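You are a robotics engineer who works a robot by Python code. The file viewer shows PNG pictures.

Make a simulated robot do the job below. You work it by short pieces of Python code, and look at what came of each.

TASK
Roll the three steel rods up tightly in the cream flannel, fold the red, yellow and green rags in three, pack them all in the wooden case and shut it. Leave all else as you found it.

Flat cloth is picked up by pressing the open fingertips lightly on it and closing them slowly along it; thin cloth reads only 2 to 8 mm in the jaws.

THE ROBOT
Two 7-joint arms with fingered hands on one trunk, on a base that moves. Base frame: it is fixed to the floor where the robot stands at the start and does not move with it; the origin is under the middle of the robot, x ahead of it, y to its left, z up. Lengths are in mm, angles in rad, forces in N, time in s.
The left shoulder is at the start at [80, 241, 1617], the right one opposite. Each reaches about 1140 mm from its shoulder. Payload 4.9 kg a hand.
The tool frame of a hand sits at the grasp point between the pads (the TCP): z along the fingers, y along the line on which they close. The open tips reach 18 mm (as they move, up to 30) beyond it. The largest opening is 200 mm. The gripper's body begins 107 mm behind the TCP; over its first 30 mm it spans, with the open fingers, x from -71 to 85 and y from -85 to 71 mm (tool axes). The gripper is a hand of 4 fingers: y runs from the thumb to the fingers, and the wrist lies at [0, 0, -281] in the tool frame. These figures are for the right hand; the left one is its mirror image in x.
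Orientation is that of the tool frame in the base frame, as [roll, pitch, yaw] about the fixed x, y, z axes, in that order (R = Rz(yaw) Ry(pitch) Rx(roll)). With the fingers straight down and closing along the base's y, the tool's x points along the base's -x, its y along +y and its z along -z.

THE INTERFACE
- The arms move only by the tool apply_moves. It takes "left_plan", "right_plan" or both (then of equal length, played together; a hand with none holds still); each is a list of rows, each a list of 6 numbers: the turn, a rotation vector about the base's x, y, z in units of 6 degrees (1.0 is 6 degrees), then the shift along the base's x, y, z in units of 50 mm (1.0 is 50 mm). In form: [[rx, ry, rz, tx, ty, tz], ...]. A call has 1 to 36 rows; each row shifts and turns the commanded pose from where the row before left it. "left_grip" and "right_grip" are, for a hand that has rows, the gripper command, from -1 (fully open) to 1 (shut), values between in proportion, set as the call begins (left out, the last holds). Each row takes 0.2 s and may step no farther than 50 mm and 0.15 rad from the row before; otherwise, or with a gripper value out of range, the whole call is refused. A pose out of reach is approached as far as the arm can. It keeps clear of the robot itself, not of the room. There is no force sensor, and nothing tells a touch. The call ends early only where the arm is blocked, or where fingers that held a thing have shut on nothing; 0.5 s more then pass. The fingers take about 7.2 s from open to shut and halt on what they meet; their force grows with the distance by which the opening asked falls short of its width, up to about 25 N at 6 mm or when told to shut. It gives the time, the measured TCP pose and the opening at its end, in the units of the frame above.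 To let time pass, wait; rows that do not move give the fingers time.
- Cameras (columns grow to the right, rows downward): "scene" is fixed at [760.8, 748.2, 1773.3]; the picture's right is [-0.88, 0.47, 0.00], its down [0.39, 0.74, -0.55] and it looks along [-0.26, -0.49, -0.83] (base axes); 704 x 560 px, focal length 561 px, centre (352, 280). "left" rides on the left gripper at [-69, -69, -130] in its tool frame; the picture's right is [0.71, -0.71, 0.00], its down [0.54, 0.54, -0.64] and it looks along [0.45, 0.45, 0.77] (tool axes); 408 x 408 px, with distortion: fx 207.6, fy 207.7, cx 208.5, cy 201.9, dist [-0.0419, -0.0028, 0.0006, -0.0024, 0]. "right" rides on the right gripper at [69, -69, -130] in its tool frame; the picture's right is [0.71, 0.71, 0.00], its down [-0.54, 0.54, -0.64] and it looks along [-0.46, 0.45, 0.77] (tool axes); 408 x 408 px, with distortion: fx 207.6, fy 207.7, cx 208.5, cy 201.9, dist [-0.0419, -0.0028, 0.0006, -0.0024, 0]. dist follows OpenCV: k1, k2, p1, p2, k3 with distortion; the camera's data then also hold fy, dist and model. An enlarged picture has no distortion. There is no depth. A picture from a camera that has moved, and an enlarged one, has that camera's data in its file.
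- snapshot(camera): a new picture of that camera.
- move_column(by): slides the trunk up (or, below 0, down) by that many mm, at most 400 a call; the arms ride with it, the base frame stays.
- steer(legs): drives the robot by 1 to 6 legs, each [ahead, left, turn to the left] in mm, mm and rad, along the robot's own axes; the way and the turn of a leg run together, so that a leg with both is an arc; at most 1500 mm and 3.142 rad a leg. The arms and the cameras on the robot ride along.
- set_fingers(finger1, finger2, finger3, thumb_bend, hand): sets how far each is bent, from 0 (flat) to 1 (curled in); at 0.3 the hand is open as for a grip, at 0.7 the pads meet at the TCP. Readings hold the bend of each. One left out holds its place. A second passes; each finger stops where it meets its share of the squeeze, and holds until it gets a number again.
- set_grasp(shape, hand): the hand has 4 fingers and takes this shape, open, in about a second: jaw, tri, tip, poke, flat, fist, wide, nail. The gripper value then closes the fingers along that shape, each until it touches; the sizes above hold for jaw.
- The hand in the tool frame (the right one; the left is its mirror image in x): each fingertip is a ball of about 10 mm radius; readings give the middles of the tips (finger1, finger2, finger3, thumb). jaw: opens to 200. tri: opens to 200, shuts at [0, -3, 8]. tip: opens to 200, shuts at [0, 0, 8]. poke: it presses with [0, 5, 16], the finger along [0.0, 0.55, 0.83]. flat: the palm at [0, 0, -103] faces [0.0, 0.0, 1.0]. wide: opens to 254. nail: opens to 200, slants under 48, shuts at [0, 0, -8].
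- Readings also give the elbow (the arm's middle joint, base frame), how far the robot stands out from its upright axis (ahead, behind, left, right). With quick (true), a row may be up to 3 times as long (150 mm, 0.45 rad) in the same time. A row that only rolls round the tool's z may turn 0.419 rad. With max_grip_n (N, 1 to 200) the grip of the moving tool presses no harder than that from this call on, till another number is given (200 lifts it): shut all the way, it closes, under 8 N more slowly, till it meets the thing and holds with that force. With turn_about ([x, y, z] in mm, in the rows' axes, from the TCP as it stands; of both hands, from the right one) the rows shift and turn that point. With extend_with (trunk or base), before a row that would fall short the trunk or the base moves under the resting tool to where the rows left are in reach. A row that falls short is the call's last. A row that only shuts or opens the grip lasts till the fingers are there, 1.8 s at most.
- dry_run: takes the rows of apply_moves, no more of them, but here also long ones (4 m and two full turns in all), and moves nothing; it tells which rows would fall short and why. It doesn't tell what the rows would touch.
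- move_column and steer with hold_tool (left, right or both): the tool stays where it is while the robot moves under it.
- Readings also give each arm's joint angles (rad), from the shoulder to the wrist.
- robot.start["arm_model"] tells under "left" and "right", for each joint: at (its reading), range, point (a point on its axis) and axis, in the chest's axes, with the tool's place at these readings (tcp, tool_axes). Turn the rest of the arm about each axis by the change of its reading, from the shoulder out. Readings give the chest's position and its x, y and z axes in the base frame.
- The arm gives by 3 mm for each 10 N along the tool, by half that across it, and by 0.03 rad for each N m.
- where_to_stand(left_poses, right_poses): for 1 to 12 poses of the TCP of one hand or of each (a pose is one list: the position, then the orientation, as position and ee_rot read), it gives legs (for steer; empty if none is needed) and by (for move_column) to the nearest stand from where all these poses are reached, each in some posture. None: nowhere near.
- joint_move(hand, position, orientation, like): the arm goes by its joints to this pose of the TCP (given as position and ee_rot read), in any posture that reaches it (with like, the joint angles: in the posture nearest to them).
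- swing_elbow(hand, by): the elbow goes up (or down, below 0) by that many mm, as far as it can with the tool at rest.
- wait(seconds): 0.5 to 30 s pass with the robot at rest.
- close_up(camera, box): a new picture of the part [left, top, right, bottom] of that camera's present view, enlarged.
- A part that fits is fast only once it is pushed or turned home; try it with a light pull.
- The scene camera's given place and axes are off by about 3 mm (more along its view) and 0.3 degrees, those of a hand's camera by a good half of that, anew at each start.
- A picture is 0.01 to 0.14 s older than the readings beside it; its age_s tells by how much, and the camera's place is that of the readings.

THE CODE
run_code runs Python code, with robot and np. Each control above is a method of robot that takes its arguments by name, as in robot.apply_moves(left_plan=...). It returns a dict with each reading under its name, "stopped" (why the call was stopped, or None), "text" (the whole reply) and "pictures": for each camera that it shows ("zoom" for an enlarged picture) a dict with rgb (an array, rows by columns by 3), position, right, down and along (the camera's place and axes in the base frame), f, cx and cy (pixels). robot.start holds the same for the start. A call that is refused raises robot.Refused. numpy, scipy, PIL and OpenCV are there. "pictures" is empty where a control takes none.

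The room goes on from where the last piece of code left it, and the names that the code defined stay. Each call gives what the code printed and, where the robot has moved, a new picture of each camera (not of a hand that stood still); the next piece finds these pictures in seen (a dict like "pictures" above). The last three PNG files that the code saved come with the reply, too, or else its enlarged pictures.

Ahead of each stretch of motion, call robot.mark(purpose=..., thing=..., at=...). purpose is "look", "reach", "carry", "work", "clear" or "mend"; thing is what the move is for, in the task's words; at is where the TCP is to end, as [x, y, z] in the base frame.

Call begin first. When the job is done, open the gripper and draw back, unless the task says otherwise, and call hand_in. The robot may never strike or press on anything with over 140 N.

Request:
begin()

```text
The code runs in /workdir/runs/start0.
t: 0.0
left_position: [420.3, 410.0, 1023.3]
left_ee_rot: [-3.142, -0.002, -3.142]
left_grip_width: 199.9
left_shape: jaw
left_bend: [0.3, 0.3, 0.3, 0.3]
left_fingertips: [[-109.4, -0.1, 8.0], [-1.1, 110.0, 7.8], [110.2, -0.1, 8.0], [-0.4, -109.9, 7.8]]
left_joint angles: [-1.262, -0.784, 1.124, 2.133, 0.696, -1.688, 1.957]
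left_elbow: [23.0, 541.0, 1288.0]
right_position: [689.9, -480.3, 1043.5]
right_ee_rot: [3.14, -0.002, 3.142]
right_grip_width: 199.9
right_shape: jaw
right_bend: [0.3, 0.3, 0.3, 0.3]
right_fingertips: [[109.1, -0.4, 8.0], [-0.2, 108.6, 8.2], [-108.2, 0.2, 7.9], [-0.3, -109.6, 7.5]]
right_joint angles: [1.07, 0.798, -1.243, 1.391, 0.749, -1.672, -1.428]
right_elbow: [273.0, -511.0, 1314.0]
trunk travel left (down, up): [-635.0, 205.0]
robot x, y, heading: [0.8, -3.7, -0.0]
stands out: [810.0, 300.0, 630.0, 600.0]
chest position: [4.9, -0.1, 1617.0]
chest axes: [[1.0, 0.0, -0.003], [0.0, 1.0, 0.0001], [0.003, -0.0001, 1.0]]
at 0 s; pictures: scene, right, left
```

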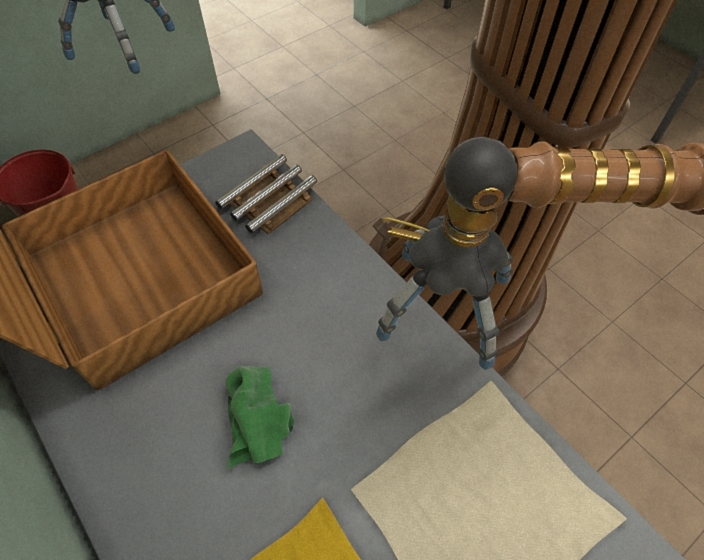

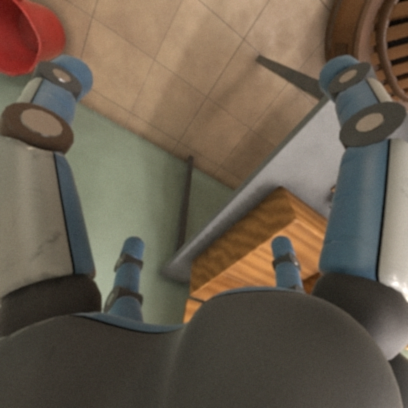

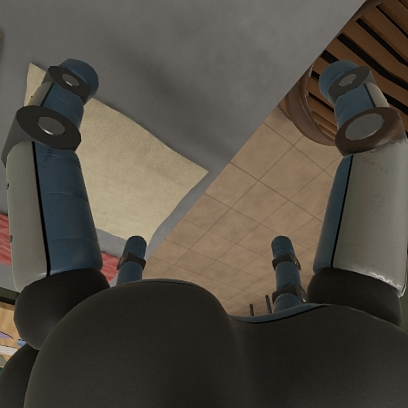

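```python
import numpy as np, json
from PIL import Image
S=robot.start
for k,v in S.items():
    if k not in('pictures','text'): print(k, v)
for c,p in S['pictures'].items():
    print(c,{k:(v if k!='rgb' else v.shape) for k,v in p.items()})
Image.fromarray(S['pictures']['scene']['rgb']).resize((1408,1120),Image.LANCZOS).save('scene2.png')
Image.fromarray(S['pictures']['left']['rgb']).resize((1224,1224),Image.LANCZOS).save('left3.png')
Image.fromarray(S['pictures']['right']['rgb']).resize((1224,1224),Image.LANCZOS).save('right3.png')
```

```text
stopped None
t 0.0
left_position [420.3, 410.0, 1023.3]
left_ee_rot [-3.142, -0.002, -3.142]
left_grip_width 199.9
left_shape jaw
left_bend [0.3, 0.3, 0.3, 0.3]
left_fingertips [[-109.4, -0.1, 8.0], [-1.1, 110.0, 7.8], [110.2, -0.1, 8.0], [-0.4, -109.9, 7.8]]
left_joint angles [-1.262, -0.784, 1.124, 2.133, 0.696, -1.688, 1.957]
left_elbow [23.0, 541.0, 1288.0]
right_position [689.9, -480.3, 1043.5]
right_ee_rot [3.14, -0.002, 3.142]
right_grip_width 199.9
right_shape jaw
right_bend [0.3, 0.3, 0.3, 0.3]
right_fingertips [[109.1, -0.4, 8.0], [-0.2, 108.6, 8.2], [-108.2, 0.2, 7.9], [-0.3, -109.6, 7.5]]
right_joint angles [1.07, 0.798, -1.243, 1.391, 0.749, -1.672, -1.428]
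right_elbow [273.0, -511.0, 1314.0]
trunk travel left (down, up) [-635.0, 205.0]
robot x, y, heading [0.8, -3.7, -0.0]
stands out [810.0, 300.0, 630.0, 600.0]
chest position [4.9, -0.1, 1617.0]
chest axes [[1.0, 0.0, -0.003], [0.0, 1.0, 0.0001], [0.003, -0.0001, 1.0]]
arm_model {'left': {'at': [-1.2617, -0.78435, 1.12347, 2.13297, 0.69586, -1.68791, 1.95669], 'range': [[-1.8675, 1.8675], [-1.15192, 2.16421], [-2.56563, 2.56563], [0.03491, 2.56563], [-2.86234, 2.86234], [-2.00713, 2.00713], [-3.00197, 3.00197]], 'point': [[74.8, 241.1, 110.7], [75.1, 241.1, 0.4], [46.6, 331.3, -94.7], [19.4, 541.2, -329.0], [154.5, 515.1, -344.5], [412.6, 410.3, -310.4], [413.0, 410.2, -380.4]], 'axis': [[-0.003, 0.0001, 1.0], [-0.9526, -0.3042, -0.0029], [0.2127, -0.6728, 0.7086], [-0.2161, -0.7396, -0.6374], [-0.9197, 0.3734, -0.1215], [-0.376, -0.9266, -0.0015], [-0.005, 0.0004, 1.0]], 'slides': [False, False, False, False, False, False, False], 'tcp': [414.1, 410.2, -591.1], 'tool_axes': [[-1.0, -0.0003, -0.005], [-0.0003, 1.0, -0.0004], [0.005, -0.0004, -1.0]]}, 'right': {'at': [1.06971, 0.79762, -1.24233, 1.39103, 0.74962, -1.67133, -1.4282], 'range': [[-1.8675, 1.8675], [-1.15192, 2.16421], [-2.56563, 2.56563], [0.03491, 2.56563], [-2.86234, 2.86234], [-2.00713, 2.00713], [-3.00197, 3.00197]], 'point': [[74.8, -240.8, 110.7], [75.1, -240.8, 0.4], [121.5, -325.0, -93.2], [268.6, -510.9, -301.8], [405.8, -519.8, -318.0], [682.1, -480.3, -288.5], [682.5, -480.2, -358.5]], 'axis': [[0.003, -0.0001, -1.0], [-0.877, -0.4804, -0.0026], [0.3459, -0.6277, -0.6974], [0.0326, -0.7348, 0.6775], [0.9844, 0.1407, 0.1052], [0.1415, -0.9899, 0.0], [0.0049, 0.0007, -1.0]], 'slides': [False, False, False, False, False, False, False], 'tcp': [683.5, -480.1, -569.2], 'tool_axes': [[-1.0, 0.0007, -0.0049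], [0.0007, 1.0, 0.0007], [0.0049, 0.0007, -1.0]]}}
scene {'position': array([ 760.8,  748.2, 1773.3]), 'right': array([-0.884 ,  0.4675,  0.    ]), 'down': array([ 0.3894,  0.7362, -0.5535]), 'along': array([-0.2588, -0.4893, -0.8329]), 'f': 561.1, 'cx': 352.0, 'cy': 280.0, 'age_s': 0.121, 'rgb': (560, 704, 3)}
right {'position': array([ 620.3, -550. , 1174.7]), 'right': array([-7.072e-01,  7.071e-01, -2.000e-04]), 'down': array([0.5415, 0.5417, 0.6428]), 'along': array([ 0.4546,  0.4545, -0.766 ]), 'f': 207.6, 'cx': 208.5, 'cy': 201.9, 'fy': 207.7, 'dist': array([-0.0419, -0.0028,  0.0006, -0.0024,  0.    ]), 'model': 'radial', 'age_s': 0.051, 'rgb': (408, 408, 3)}
left {'position': array([ 489.6,  341. , 1153.5]), 'right': array([-0.7062, -0.708 ,  0.001 ]), 'down': array([-0.5423,  0.5418,  0.6422]), 'along': array([-0.4553,  0.453 , -0.7665]), 'f': 207.6, 'cx': 208.5, 'cy': 201.9, 'fy': 207.7, 'dist': array([-0.0419, -0.0028,  0.0006, -0.0024,  0.    ]), 'model': 'radial', 'age_s': 0.032, 'rgb': (408, 408, 3)}
at 0 s; pictures: scene2.png, left3.png, right3.png
```

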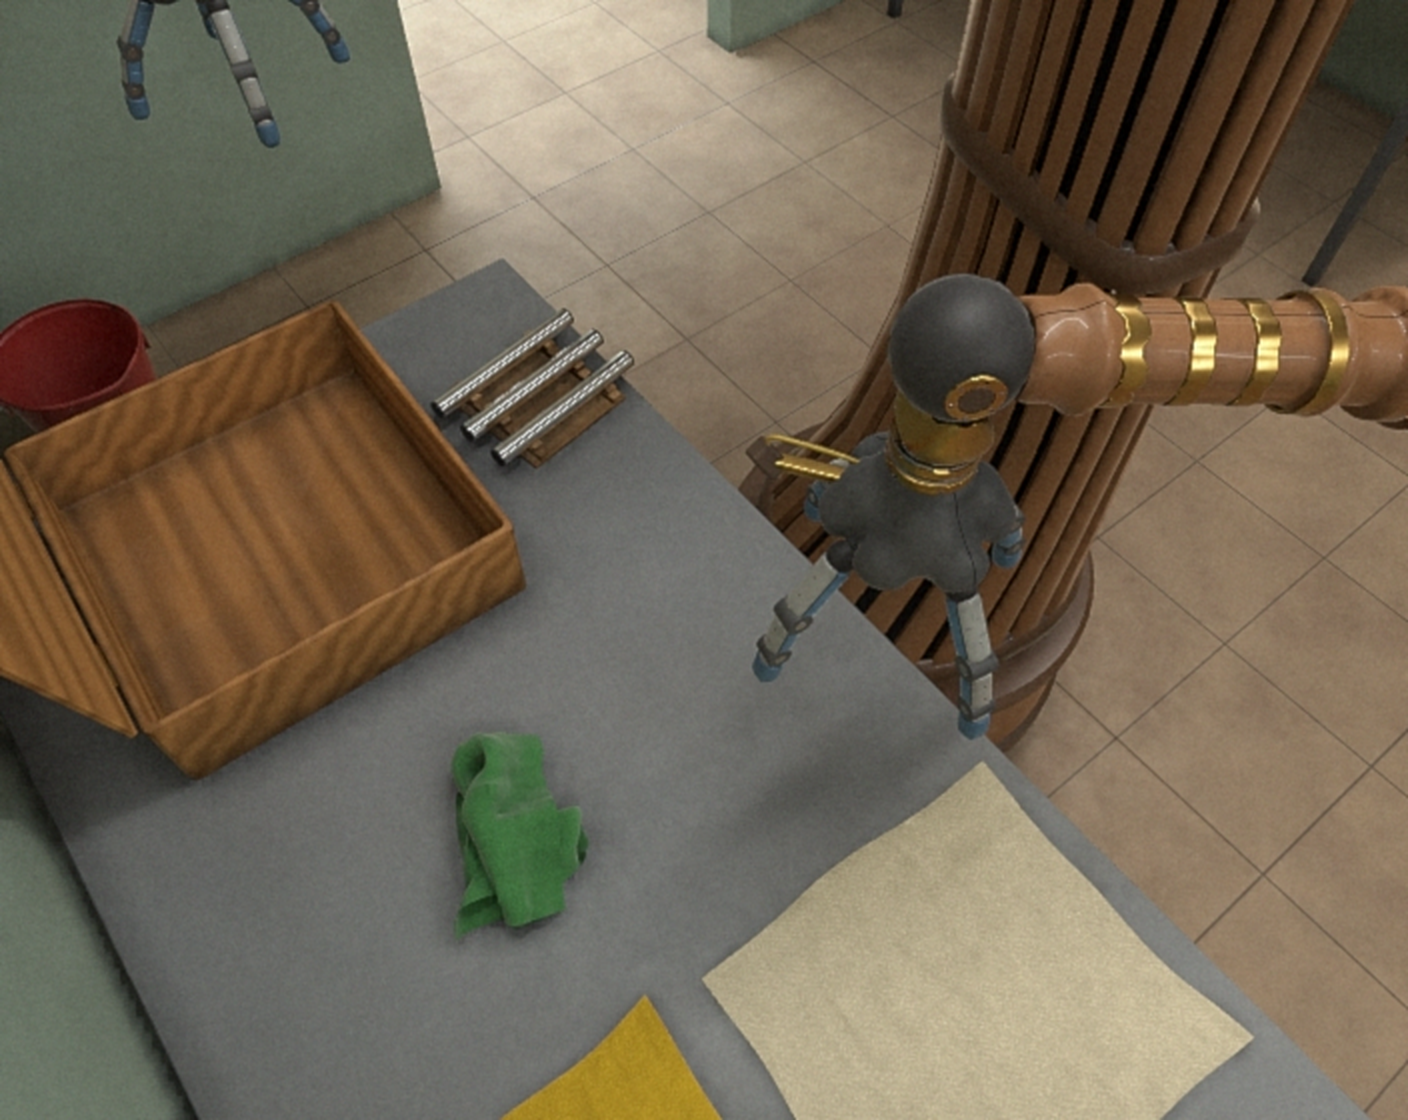

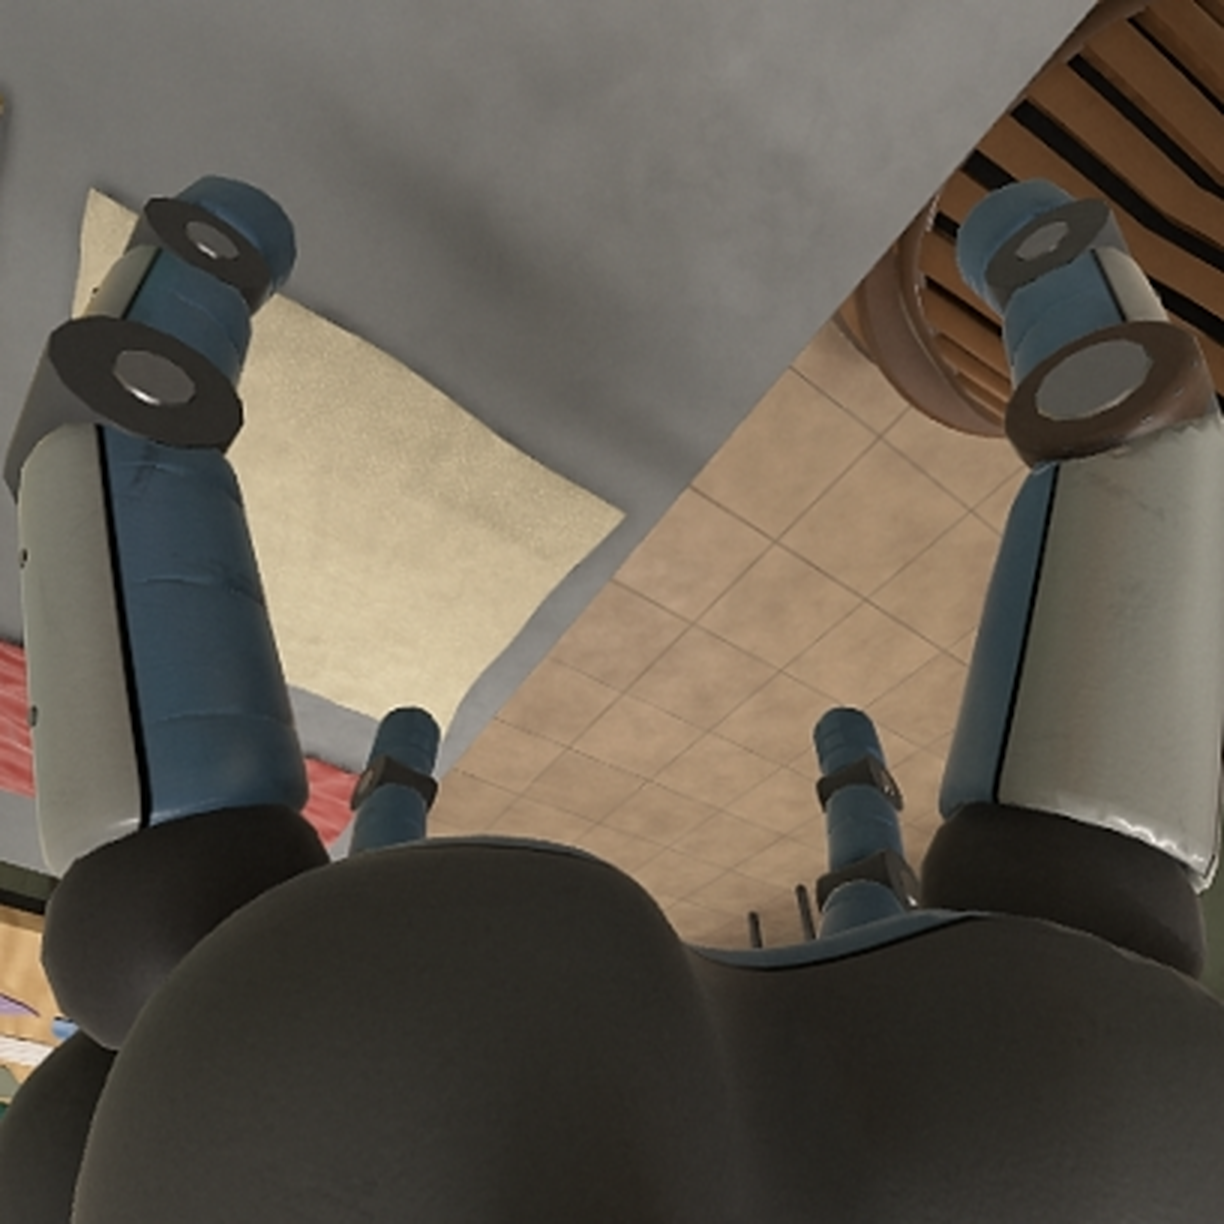

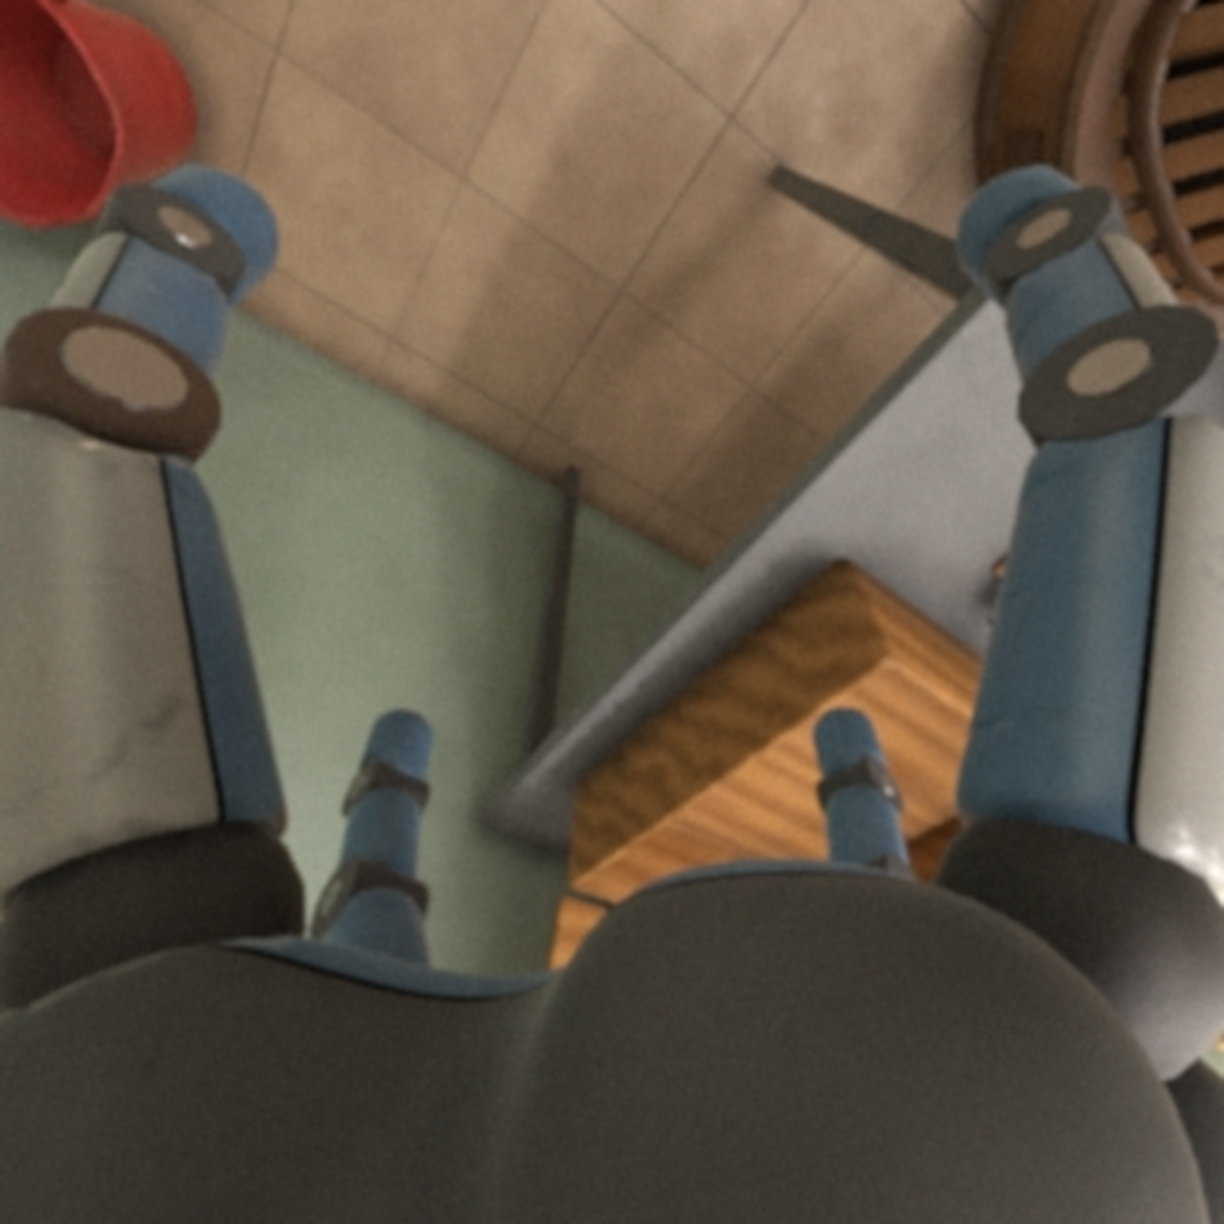

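```python
import cv2
from scipy.spatial.transform import Rotation as Rot
def ray(p,u,v):
    if 'dist' in p and p.get('dist') is not None:
        K=np.array([[p['f'],0,p['cx']],[0,p.get('fy',p['f']),p['cy']],[0,0,1.]])
        x,y=cv2.undistortPoints(np.array([[[u,v]]],float),K,np.array(p['dist'],float))[0,0]
    else:
        x=(u-p['cx'])/p['f'];y=(v-p['cy'])/p.get('fy',p['f'])
    d=np.array(p['along'])+x*np.array(p['right'])+y*np.array(p['down'])
    return np.array(p['position'],float),d/np.linalg.norm(d)
def onz(p,u,v,z):
    o,d=ray(p,u,v); return o+d*(z-o[2])/d[2]
def proj(p,X):
    X=np.atleast_2d(np.array(X,float))-np.array(p['position'])
    c=np.stack([X@np.array(p['right']),X@np.array(p['down']),X@np.array(p['along'])],1)
    x=c[:,0]/c[:,2];y=c[:,1]/c[:,2]
    if 'dist' in p and p.get('dist') is not None:
        k1,k2,p1,p2,k3=p['dist'];r2=x*x+y*y;rad=1+k1*r2+k2*r2*r2+k3*r2**3
        x,y=x*rad+2*p1*x*y+p2*(r2+2*x*x),y*rad+p1*(r2+2*y*y)+2*p2*x*y
    return np.stack([p['f']*x+p['cx'],p.get('fy',p['f'])*y+p['cy']],1)
def tri(*obs):
    A=np.zeros((3,3));b=np.zeros(3);R=[]
    for p,u,v in obs:
        o,d=ray(p,u,v);M=np.eye(3)-np.outer(d,d);A+=M;b+=M@o;R.append((o,M))
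    X=np.linalg.solve(A,b)
    return X,[float(np.linalg.norm(M@(X-o))) for o,M in R]
np.set_printoptions(precision=1,suppress=True)
P0=S['pictures'];sc=P0['scene'];l0=P0['left'];r0=P0['right']
print(tri((sc,983/2,762/2),(l0,625/3,515/3)))
print(tri((sc,703/2,980/2),(l0,92/3,187/3)))
print(tri((sc,333/2,302/2),(r0,888/3,655/3)))
z=robot.close_up(camera='scene',box=[180,120,340,250]); print(z['pictures']['zoom'].keys(), z['pictures']['zoom']['rgb'].shape)
z=robot.close_up(camera='scene',box=[190,350,330,480])
z=robot.close_up(camera='scene',box=[0,130,280,400])
```

```text
(array([333.5, 496.4, 796.9]), [0.3284298816179029, 0.328429881617754])
(array([655.6, 547. , 796.8]), [0.21898659058042666, 0.21898659058020747])
(array([ 692.9, -250.5,  906.8]), [0.9910563219656287, 0.9910563219657356])
dict_keys(['position', 'right', 'down', 'along', 'f', 'cx', 'cy', 'age_s', 'rgb']) (560, 704, 3)
at 0 s; pictures: 002_zoom.png, 003_zoom.png, 004_zoom.png
```

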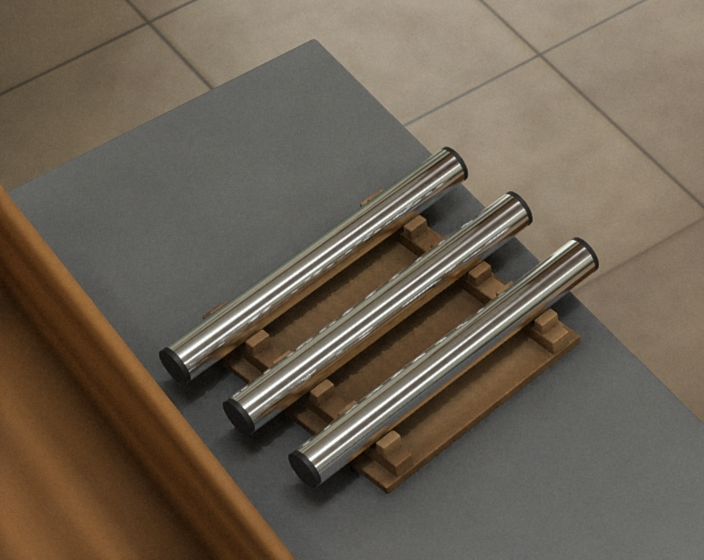

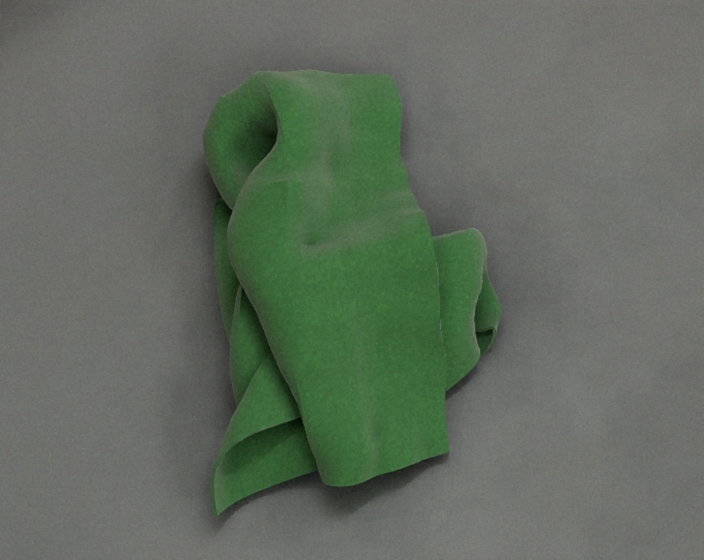

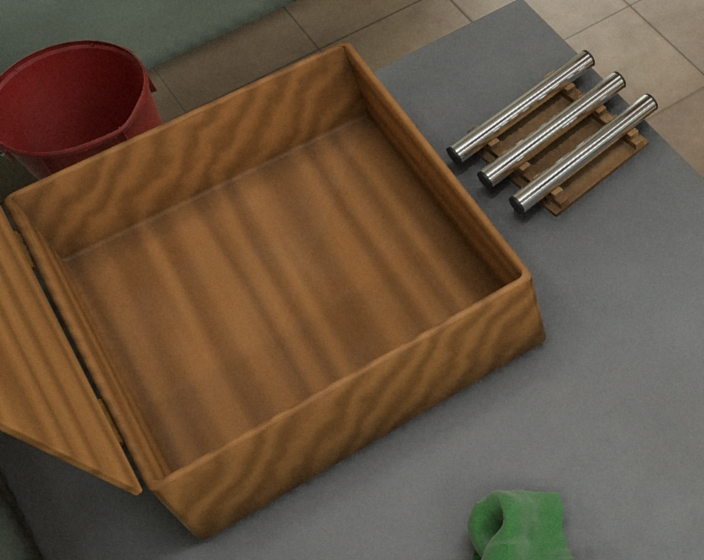

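```python
from PIL import ImageDraw
def ortho(p,z,x0,x1,y0,y1,s=1.0,grid=100,name=None):
    # image: up = +x, left = +y
    H=int((x1-x0)*s);W=int((y1-y0)*s)
    yy,xx=np.meshgrid(y1-(np.arange(W)+.5)/s,x1-(np.arange(H)+.5)/s)
    X=np.stack([xx.ravel(),yy.ravel(),np.full(xx.size,z)],1)
    uv=proj(p,X)
    c=(X-np.array(p['position']))@np.array(p['along'])
    d=X-np.array(p['position']);ang=c/np.linalg.norm(d,axis=1)
    uv[ang<0.5]=-10
    im=cv2.remap(np.ascontiguousarray(p['rgb']),(uv[:,0].reshape(H,W)-.5*0).astype(np.float32),(uv[:,1].reshape(H,W)).astype(np.float32),cv2.INTER_CUBIC)
    im=Image.fromarray(im);dr=ImageDraw.Draw(im)
    if grid:
        for x in range(int(np.ceil(x0/grid)*grid),int(x1)+1,grid):
            r=(x1-x)*s; dr.line([(0,r),(W,r)],fill=(0,255,255),width=1) if False else None
            dr.text((2,r-5),str(x),fill=(0,255,255))
            for y in range(int(np.ceil(y0/grid)*grid),int(y1)+1,grid):
                cc=(y1-y)*s; dr.line([(cc-3,r),(cc+3,r)],fill=(0,255,255));dr.line([(cc,r-3),(cc,r+3)],fill=(0,255,255))
        for y in range(int(np.ceil(y0/grid)*grid),int(y1)+1,grid):
            dr.text(((y1-y)*s-8,2),str(y),fill=(0,255,255))
    if name: im.save(name)
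    return im
ZT=795
ortho(sc,ZT,200,1300,-500,1000,0.9,name='o_scene.png')
ortho(l0,ZT,100,1300,200,1700,0.9,name='o_left.png')
ortho(r0,ZT,200,1300,-500,1000,0.9,name='o_right.png')
```

```text
at 0 s; pictures: o_scene.png, o_left.png, o_right.png
```

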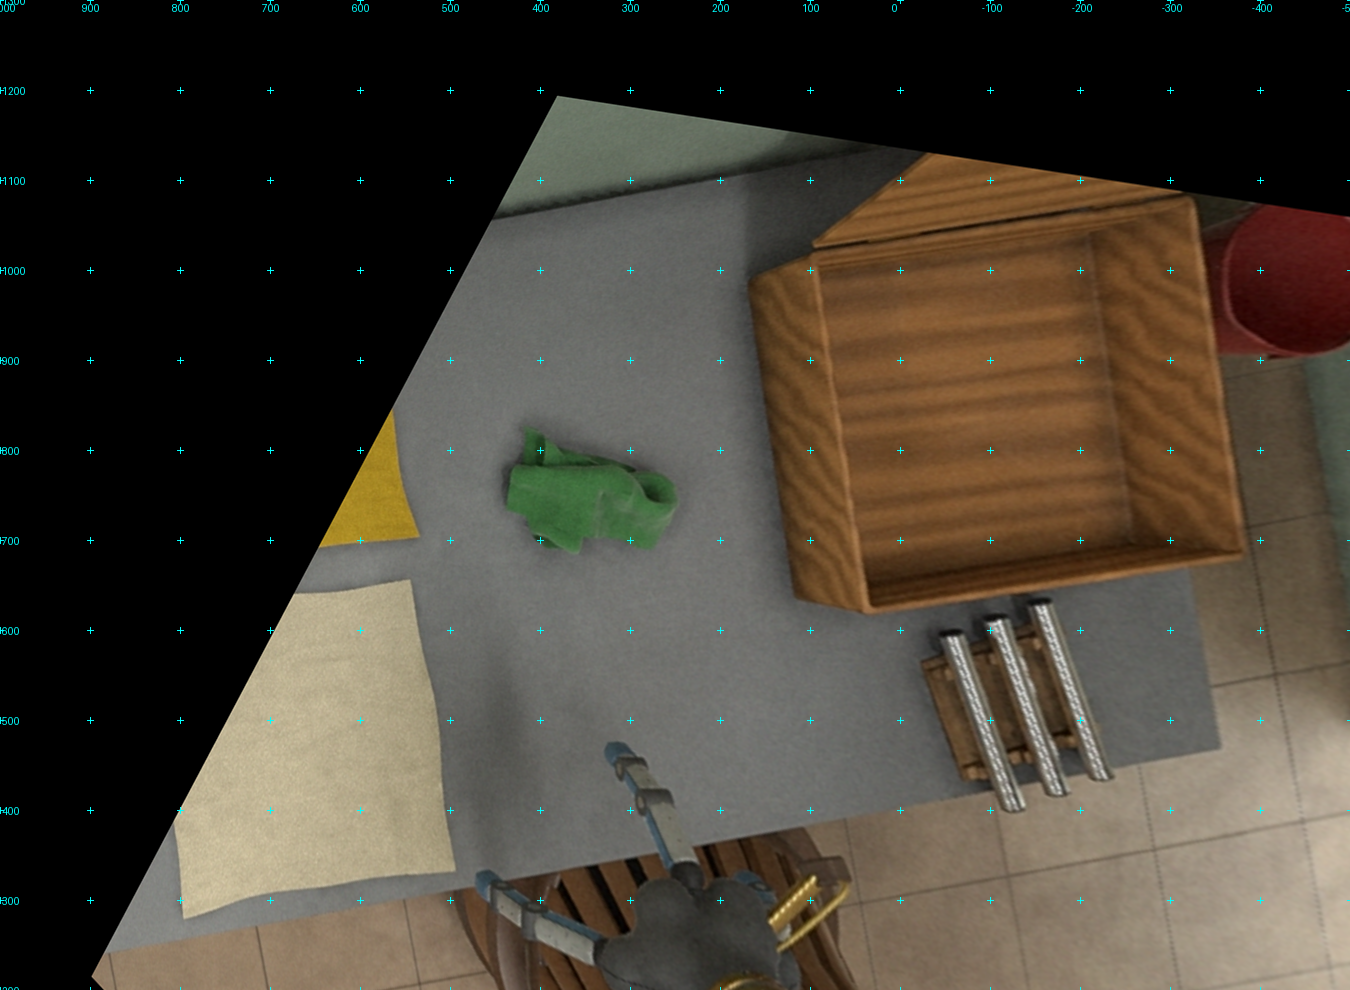

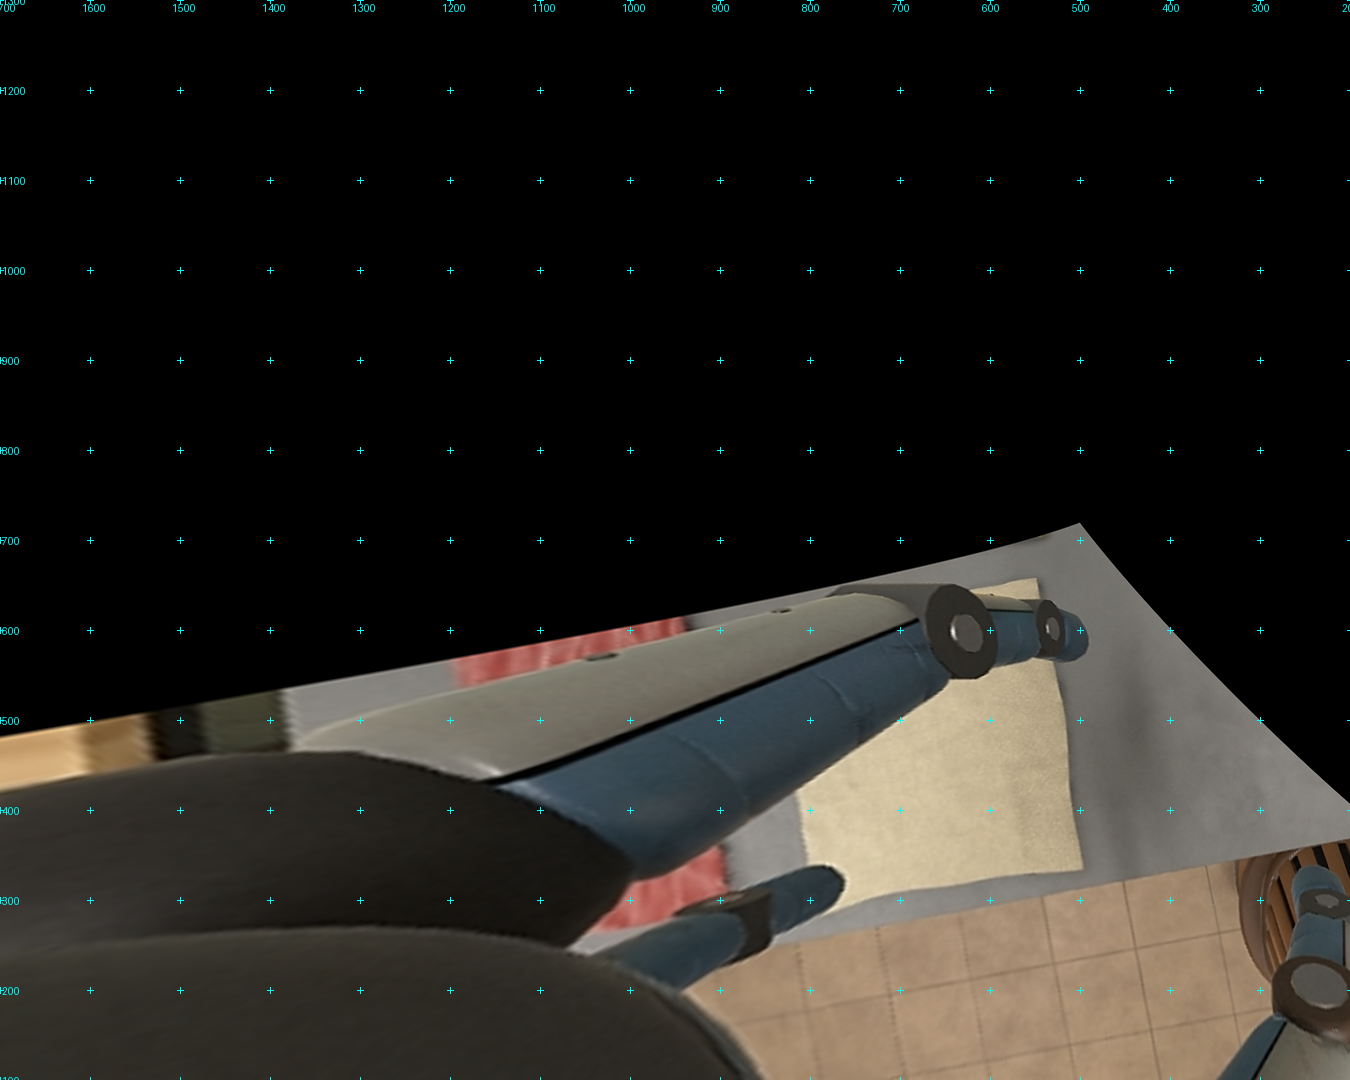

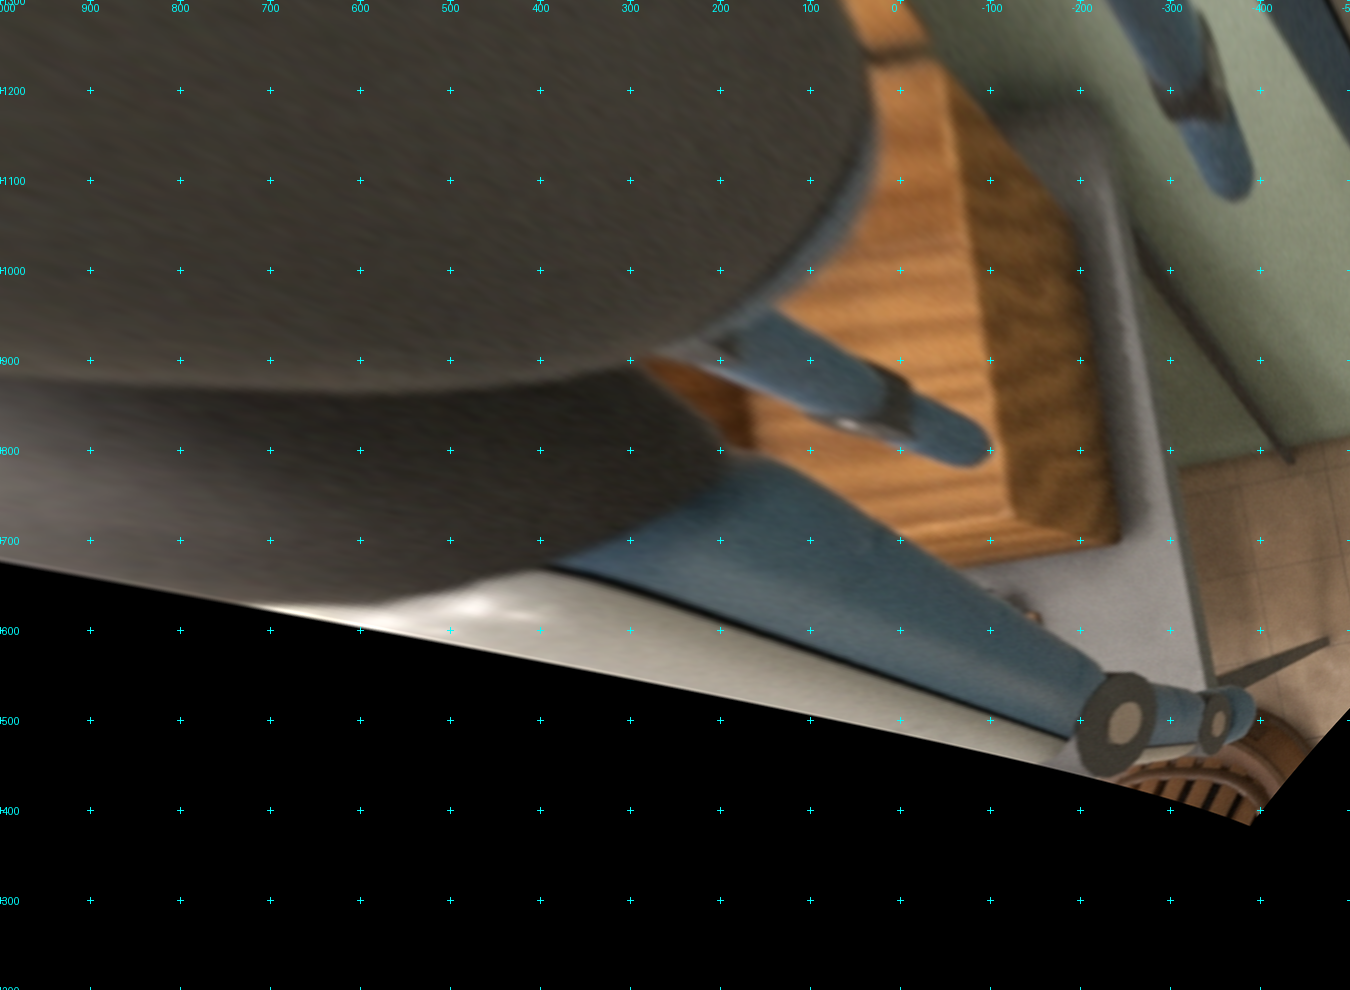

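```python
import time
def zoom(cam,box):
    return robot.close_up(camera=cam,box=list(box))['pictures']['zoom']
zr=zoom('scene',[205,145,330,245])
print({k:v for k,v in zr.items() if k!='rgb'})
Image.fromarray(zr['rgb']).resize((1408,1120),Image.LANCZOS).save('a.png')
zf=zoom('scene',[340,360,640,560])
Image.fromarray(zf['rgb']).resize((1408,1120),Image.LANCZOS).save('b.png')
zr2=zoom('right',[240,140,400,300])
Image.fromarray(zr2['rgb']).resize((816,816),Image.LANCZOS).save('c.png')
```

```text
{'position': array([ 760.8,  748.2, 1773.3]), 'right': array([-0.9,  0.5,  0. ]), 'down': array([ 0.4,  0.7, -0.6]), 'along': array([-0.3, -0.5, -0.8]), 'f': 3142.3, 'cx': 825.2, 'cy': 756.0, 'age_s': 0.121}
at 0 s; pictures: a.png, b.png, c.png
```

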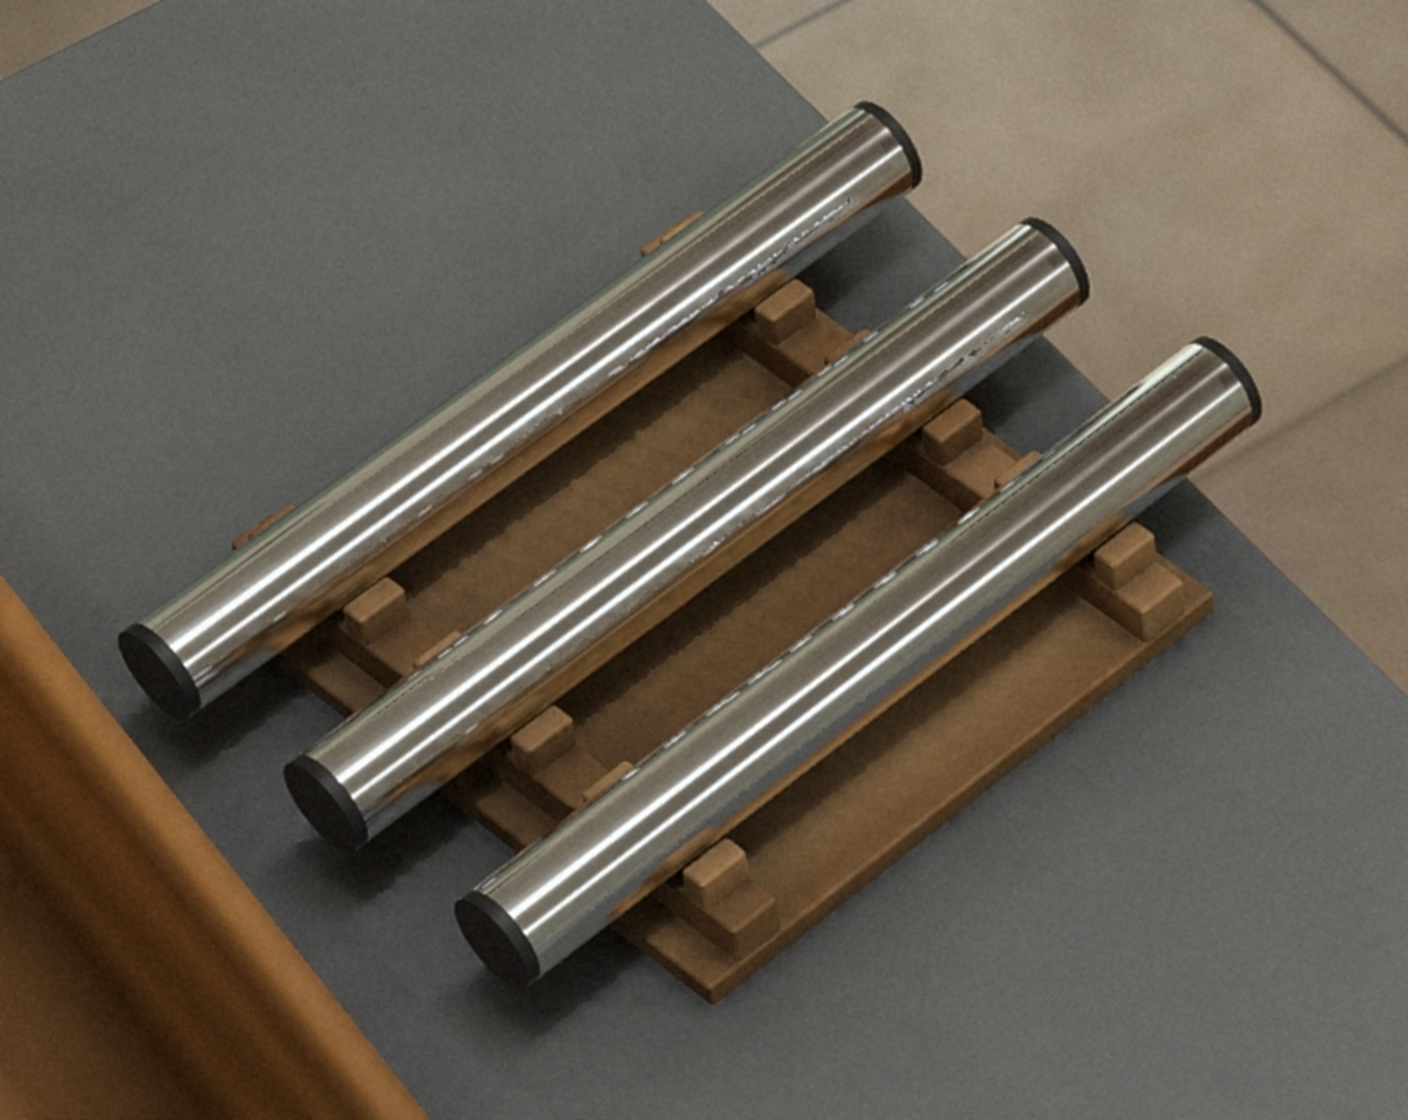

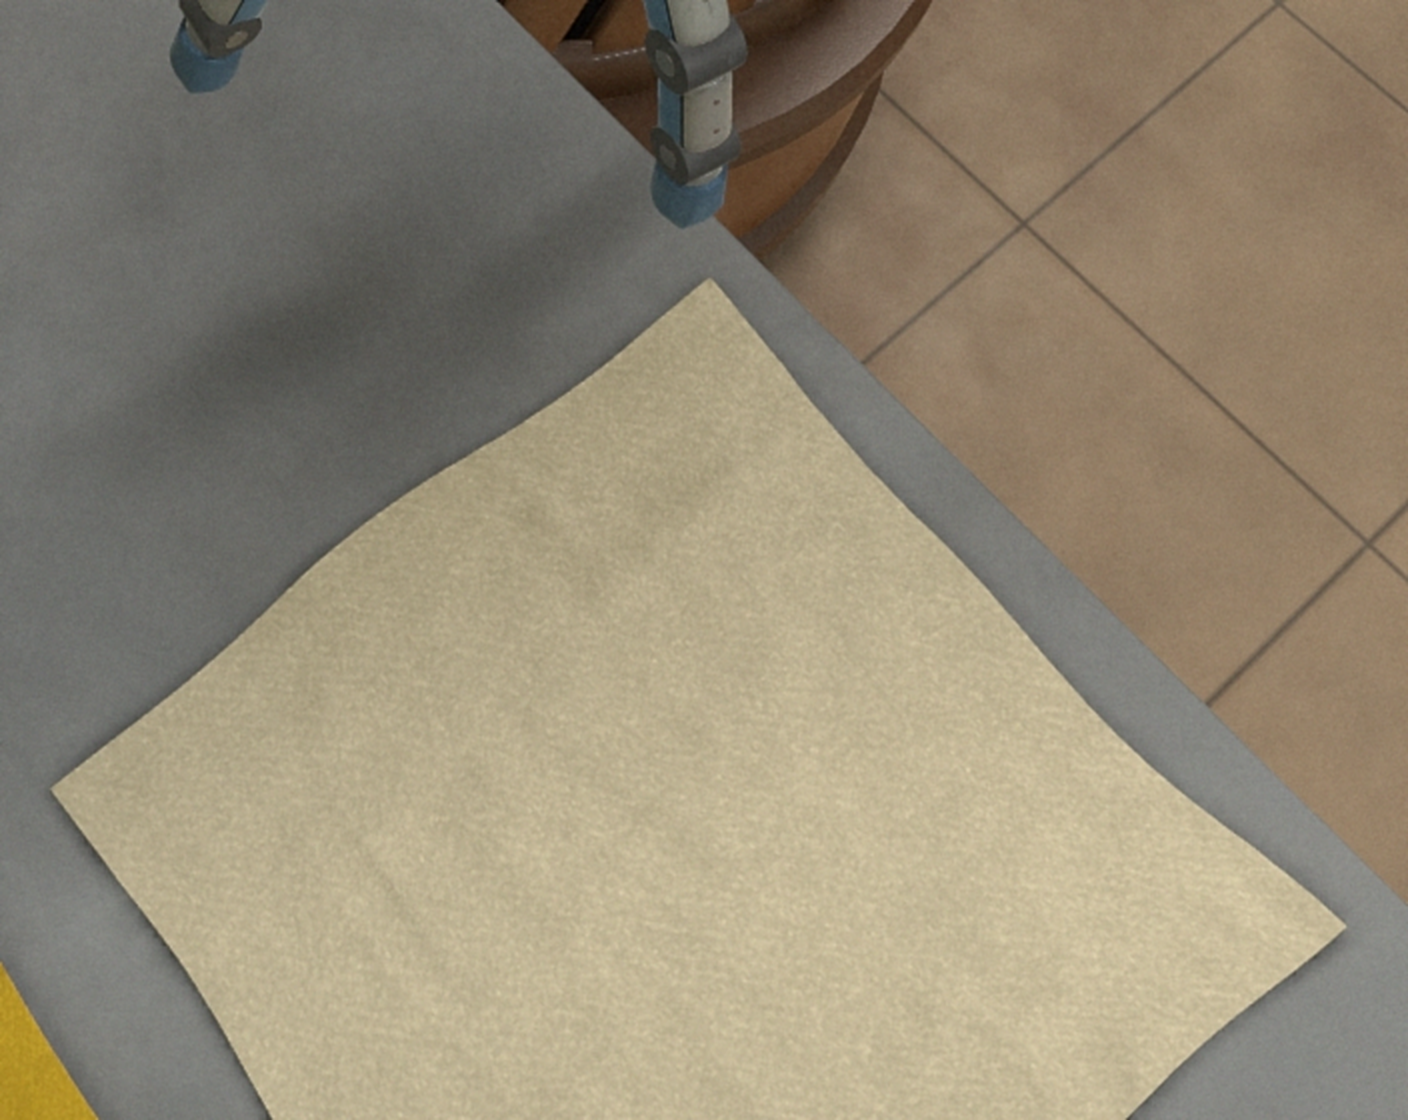

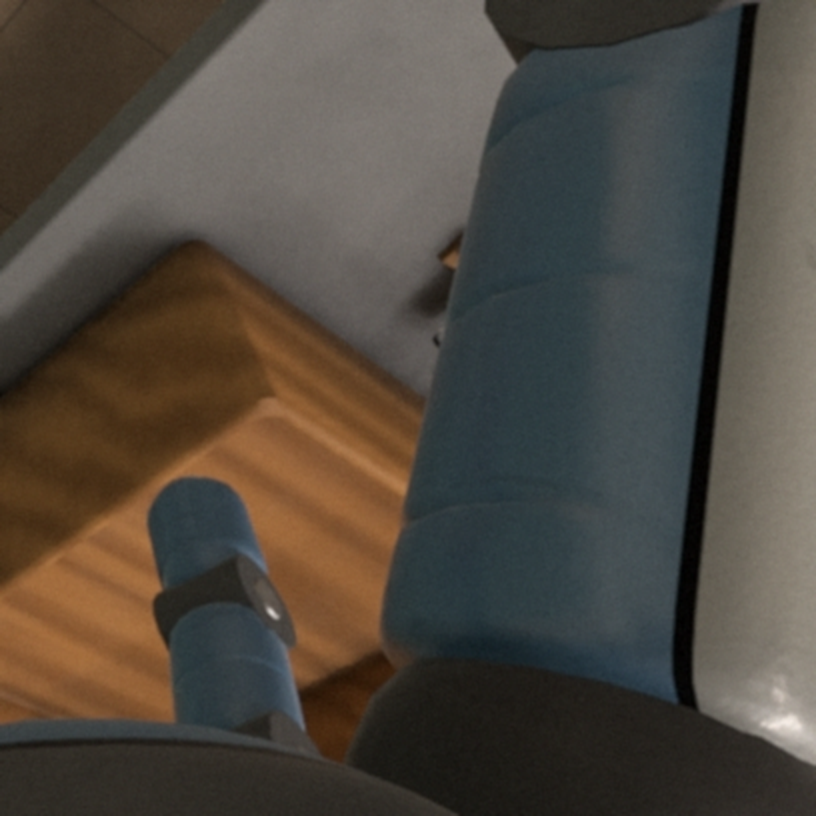

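```python
def Z(p,u,v,z,s=2): return onz(p,u/s,v/s,z)
# table edge
e1=Z(sc,503,259,ZT);e2=Z(sc,1352,1118,ZT);print(e1,e2)
d=e2-e1;TH=np.arctan2(-d[0],d[1]);print(np.degrees(TH))
U=np.array([np.cos(TH),np.sin(TH),0]);V=np.array([-np.sin(TH),np.cos(TH),0]);EZ=np.array([0,0,1.])
def T(X): X=np.array(X,float);return np.array([X@U,X@V,X[2]])
def B(u,v,z): return u*U+v*V+z*EZ
print('edge',T(e1),T(e2))
# rack: near corner bottom/top
b=Z(zr,713,1003,ZT);print('rack corner',T(b))
for nm,(u,v) in dict(platetop=(713,988),).items():
    for z in (799,801,803): print(nm,z,T(Z(zr,u,v,z)))
print('rack corner2',T(Z(zr,1214,612,ZT)))
for z in (820,824,828,832):
    print(z)
    for a,b in [((152,675),(887,146)),((318,805),(1054,263)),((490,942),(1228,382))]:
        A=T(Z(zr,*a,z));Bq=T(Z(zr,*b,z));print(A,Bq,np.linalg.norm(A-Bq),np.degrees(np.arctan2(A[1]-Bq[1],A[0]-Bq[0])))
# pegs (top centres)
for z in (815,819,823):
    print(z,[T(Z(zr,u,v,z)) for u,v in [(715,862),(1124,543),(541,726),(952,419),(374,595),(785,299)]])
o,dd=ray(zr,860/2,660/2);print('dist',(824-o[2])/dd[2],dd@zr['along'])
for nm,(u,v) in dict(nr=(710,278),fr=(51,791),nl=(1347,928)).items(): print(nm,T(Z(zf,u,v,ZT+2)))
print('case',[T(Z(sc,u,v,907)) for u,v in [(333,302),(513,522),(150,737),(3,455)]],[T(Z(sc,u,v,ZT)) for u,v in [(525,587),(193,780)]])
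print('yellow',T(Z(sc,645,995,ZT+2)))
print('green',T(Z(sc,515,830,ZT+20)))
```

```text
[ 467.9 -353.1  795. ] [252.6 877.7 795. ]
9.922035799383108
edge [ 400.1 -428.5  795. ] [400.1 821.1 795. ]
rack corner [ 552.2 -116.7  795. ]
platetop 799 [ 551.5 -116.9  799. ]
platetop 801 [ 552.2 -115.4  801. ]
platetop 803 [ 552.8 -113.9  803. ]
rack corner2 [ 414.3 -139.4  795. ]
820
[ 603.6 -236.8  820. ] [ 404.5 -270.2  820. ] 201.84885762602457 9.502831988930371
[ 594.9 -187.5  820. ] [ 396.1 -220.   820. ] 201.46100743573683 9.30949395825405
[ 586.5 -137.3  820. ] [ 387.1 -170.   820. ] 202.03062156738147 9.304408484047226
824
[ 604.7 -233.3  824. ] [ 406.5 -266.5  824. ] 201.0019097287162 9.502831988930353
[ 596.1 -184.1  824. ] [ 398.1 -216.6  824. ] 200.6156869387862 9.309493958254022
[ 587.7 -134.2  824. ] [ 389.2 -166.7  824. ] 201.1829109974983 9.304408484047196
828
[ 605.9 -229.8  828. ] [ 408.5 -262.8  828. ] 200.15496183140772 9.502831988930346
[ 597.3 -180.8  828. ] [ 400.1 -213.1  828. ] 199.77036644183568 9.30949395825406
[ 588.9 -131.1  828. ] [ 391.2 -163.5  828. ] 200.33520042761538 9.30440848404721
832
[ 607.  -226.2  832. ] [ 410.5 -259.1  832. ] 199.30801393409945 9.502831988930298
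[ 598.5 -177.5  832. ] [ 402.2 -209.6  832. ] 198.92504594488506 9.309493958254022
[ 590.2 -128.   832. ] [ 393.3 -160.2  832. ] 199.48748985773224 9.304408484047212
815 [array([ 539.3, -131.2,  815. ]), array([ 427.4, -150.6,  815. ]), array([ 547.6, -182. ,  815. ]), array([ 435.8, -200.6,  815. ]), array([ 555.7, -232.3,  815. ]), array([ 444.2, -250.4,  815. ])]
819 [array([ 540.7, -128.2,  819. ]), array([ 429.3, -147.5,  819. ]), array([ 549. , -178.7,  819. ]), array([ 437.6, -197.2,  819. ]), array([ 557.1, -228.8,  819. ]), array([ 446. , -246.8,  819. ])]
823 [array([ 542.1, -125.1,  823. ]), array([ 431.2, -144.3,  823. ]), array([ 550.3, -175.4,  823. ]), array([ 439.5, -193.8,  823. ]), array([ 558.4, -225.3,  823. ]), array([ 447.8, -243.2,  823. ])]
dist 1273.9020985337258 0.9833869336185447
nr [413.5 430.7 797. ]
fr [740.6 425.2 797. ]
nl [413.4 736.9 797. ]
case [array([ 638.5, -365.5,  907. ]), array([642.1,   5.8, 907. ]), array([1002. ,    7.1,  907. ]), array([ 996.6, -372. ,  907. ])] [array([646.1,   5.6, 795. ]), array([1003.7,   -4.5,  795. ])]
yellow [785.3 406.  797. ]
green [795.7 226.7 815. ]
at 0 s; pictures: none, as the robot has not moved
```

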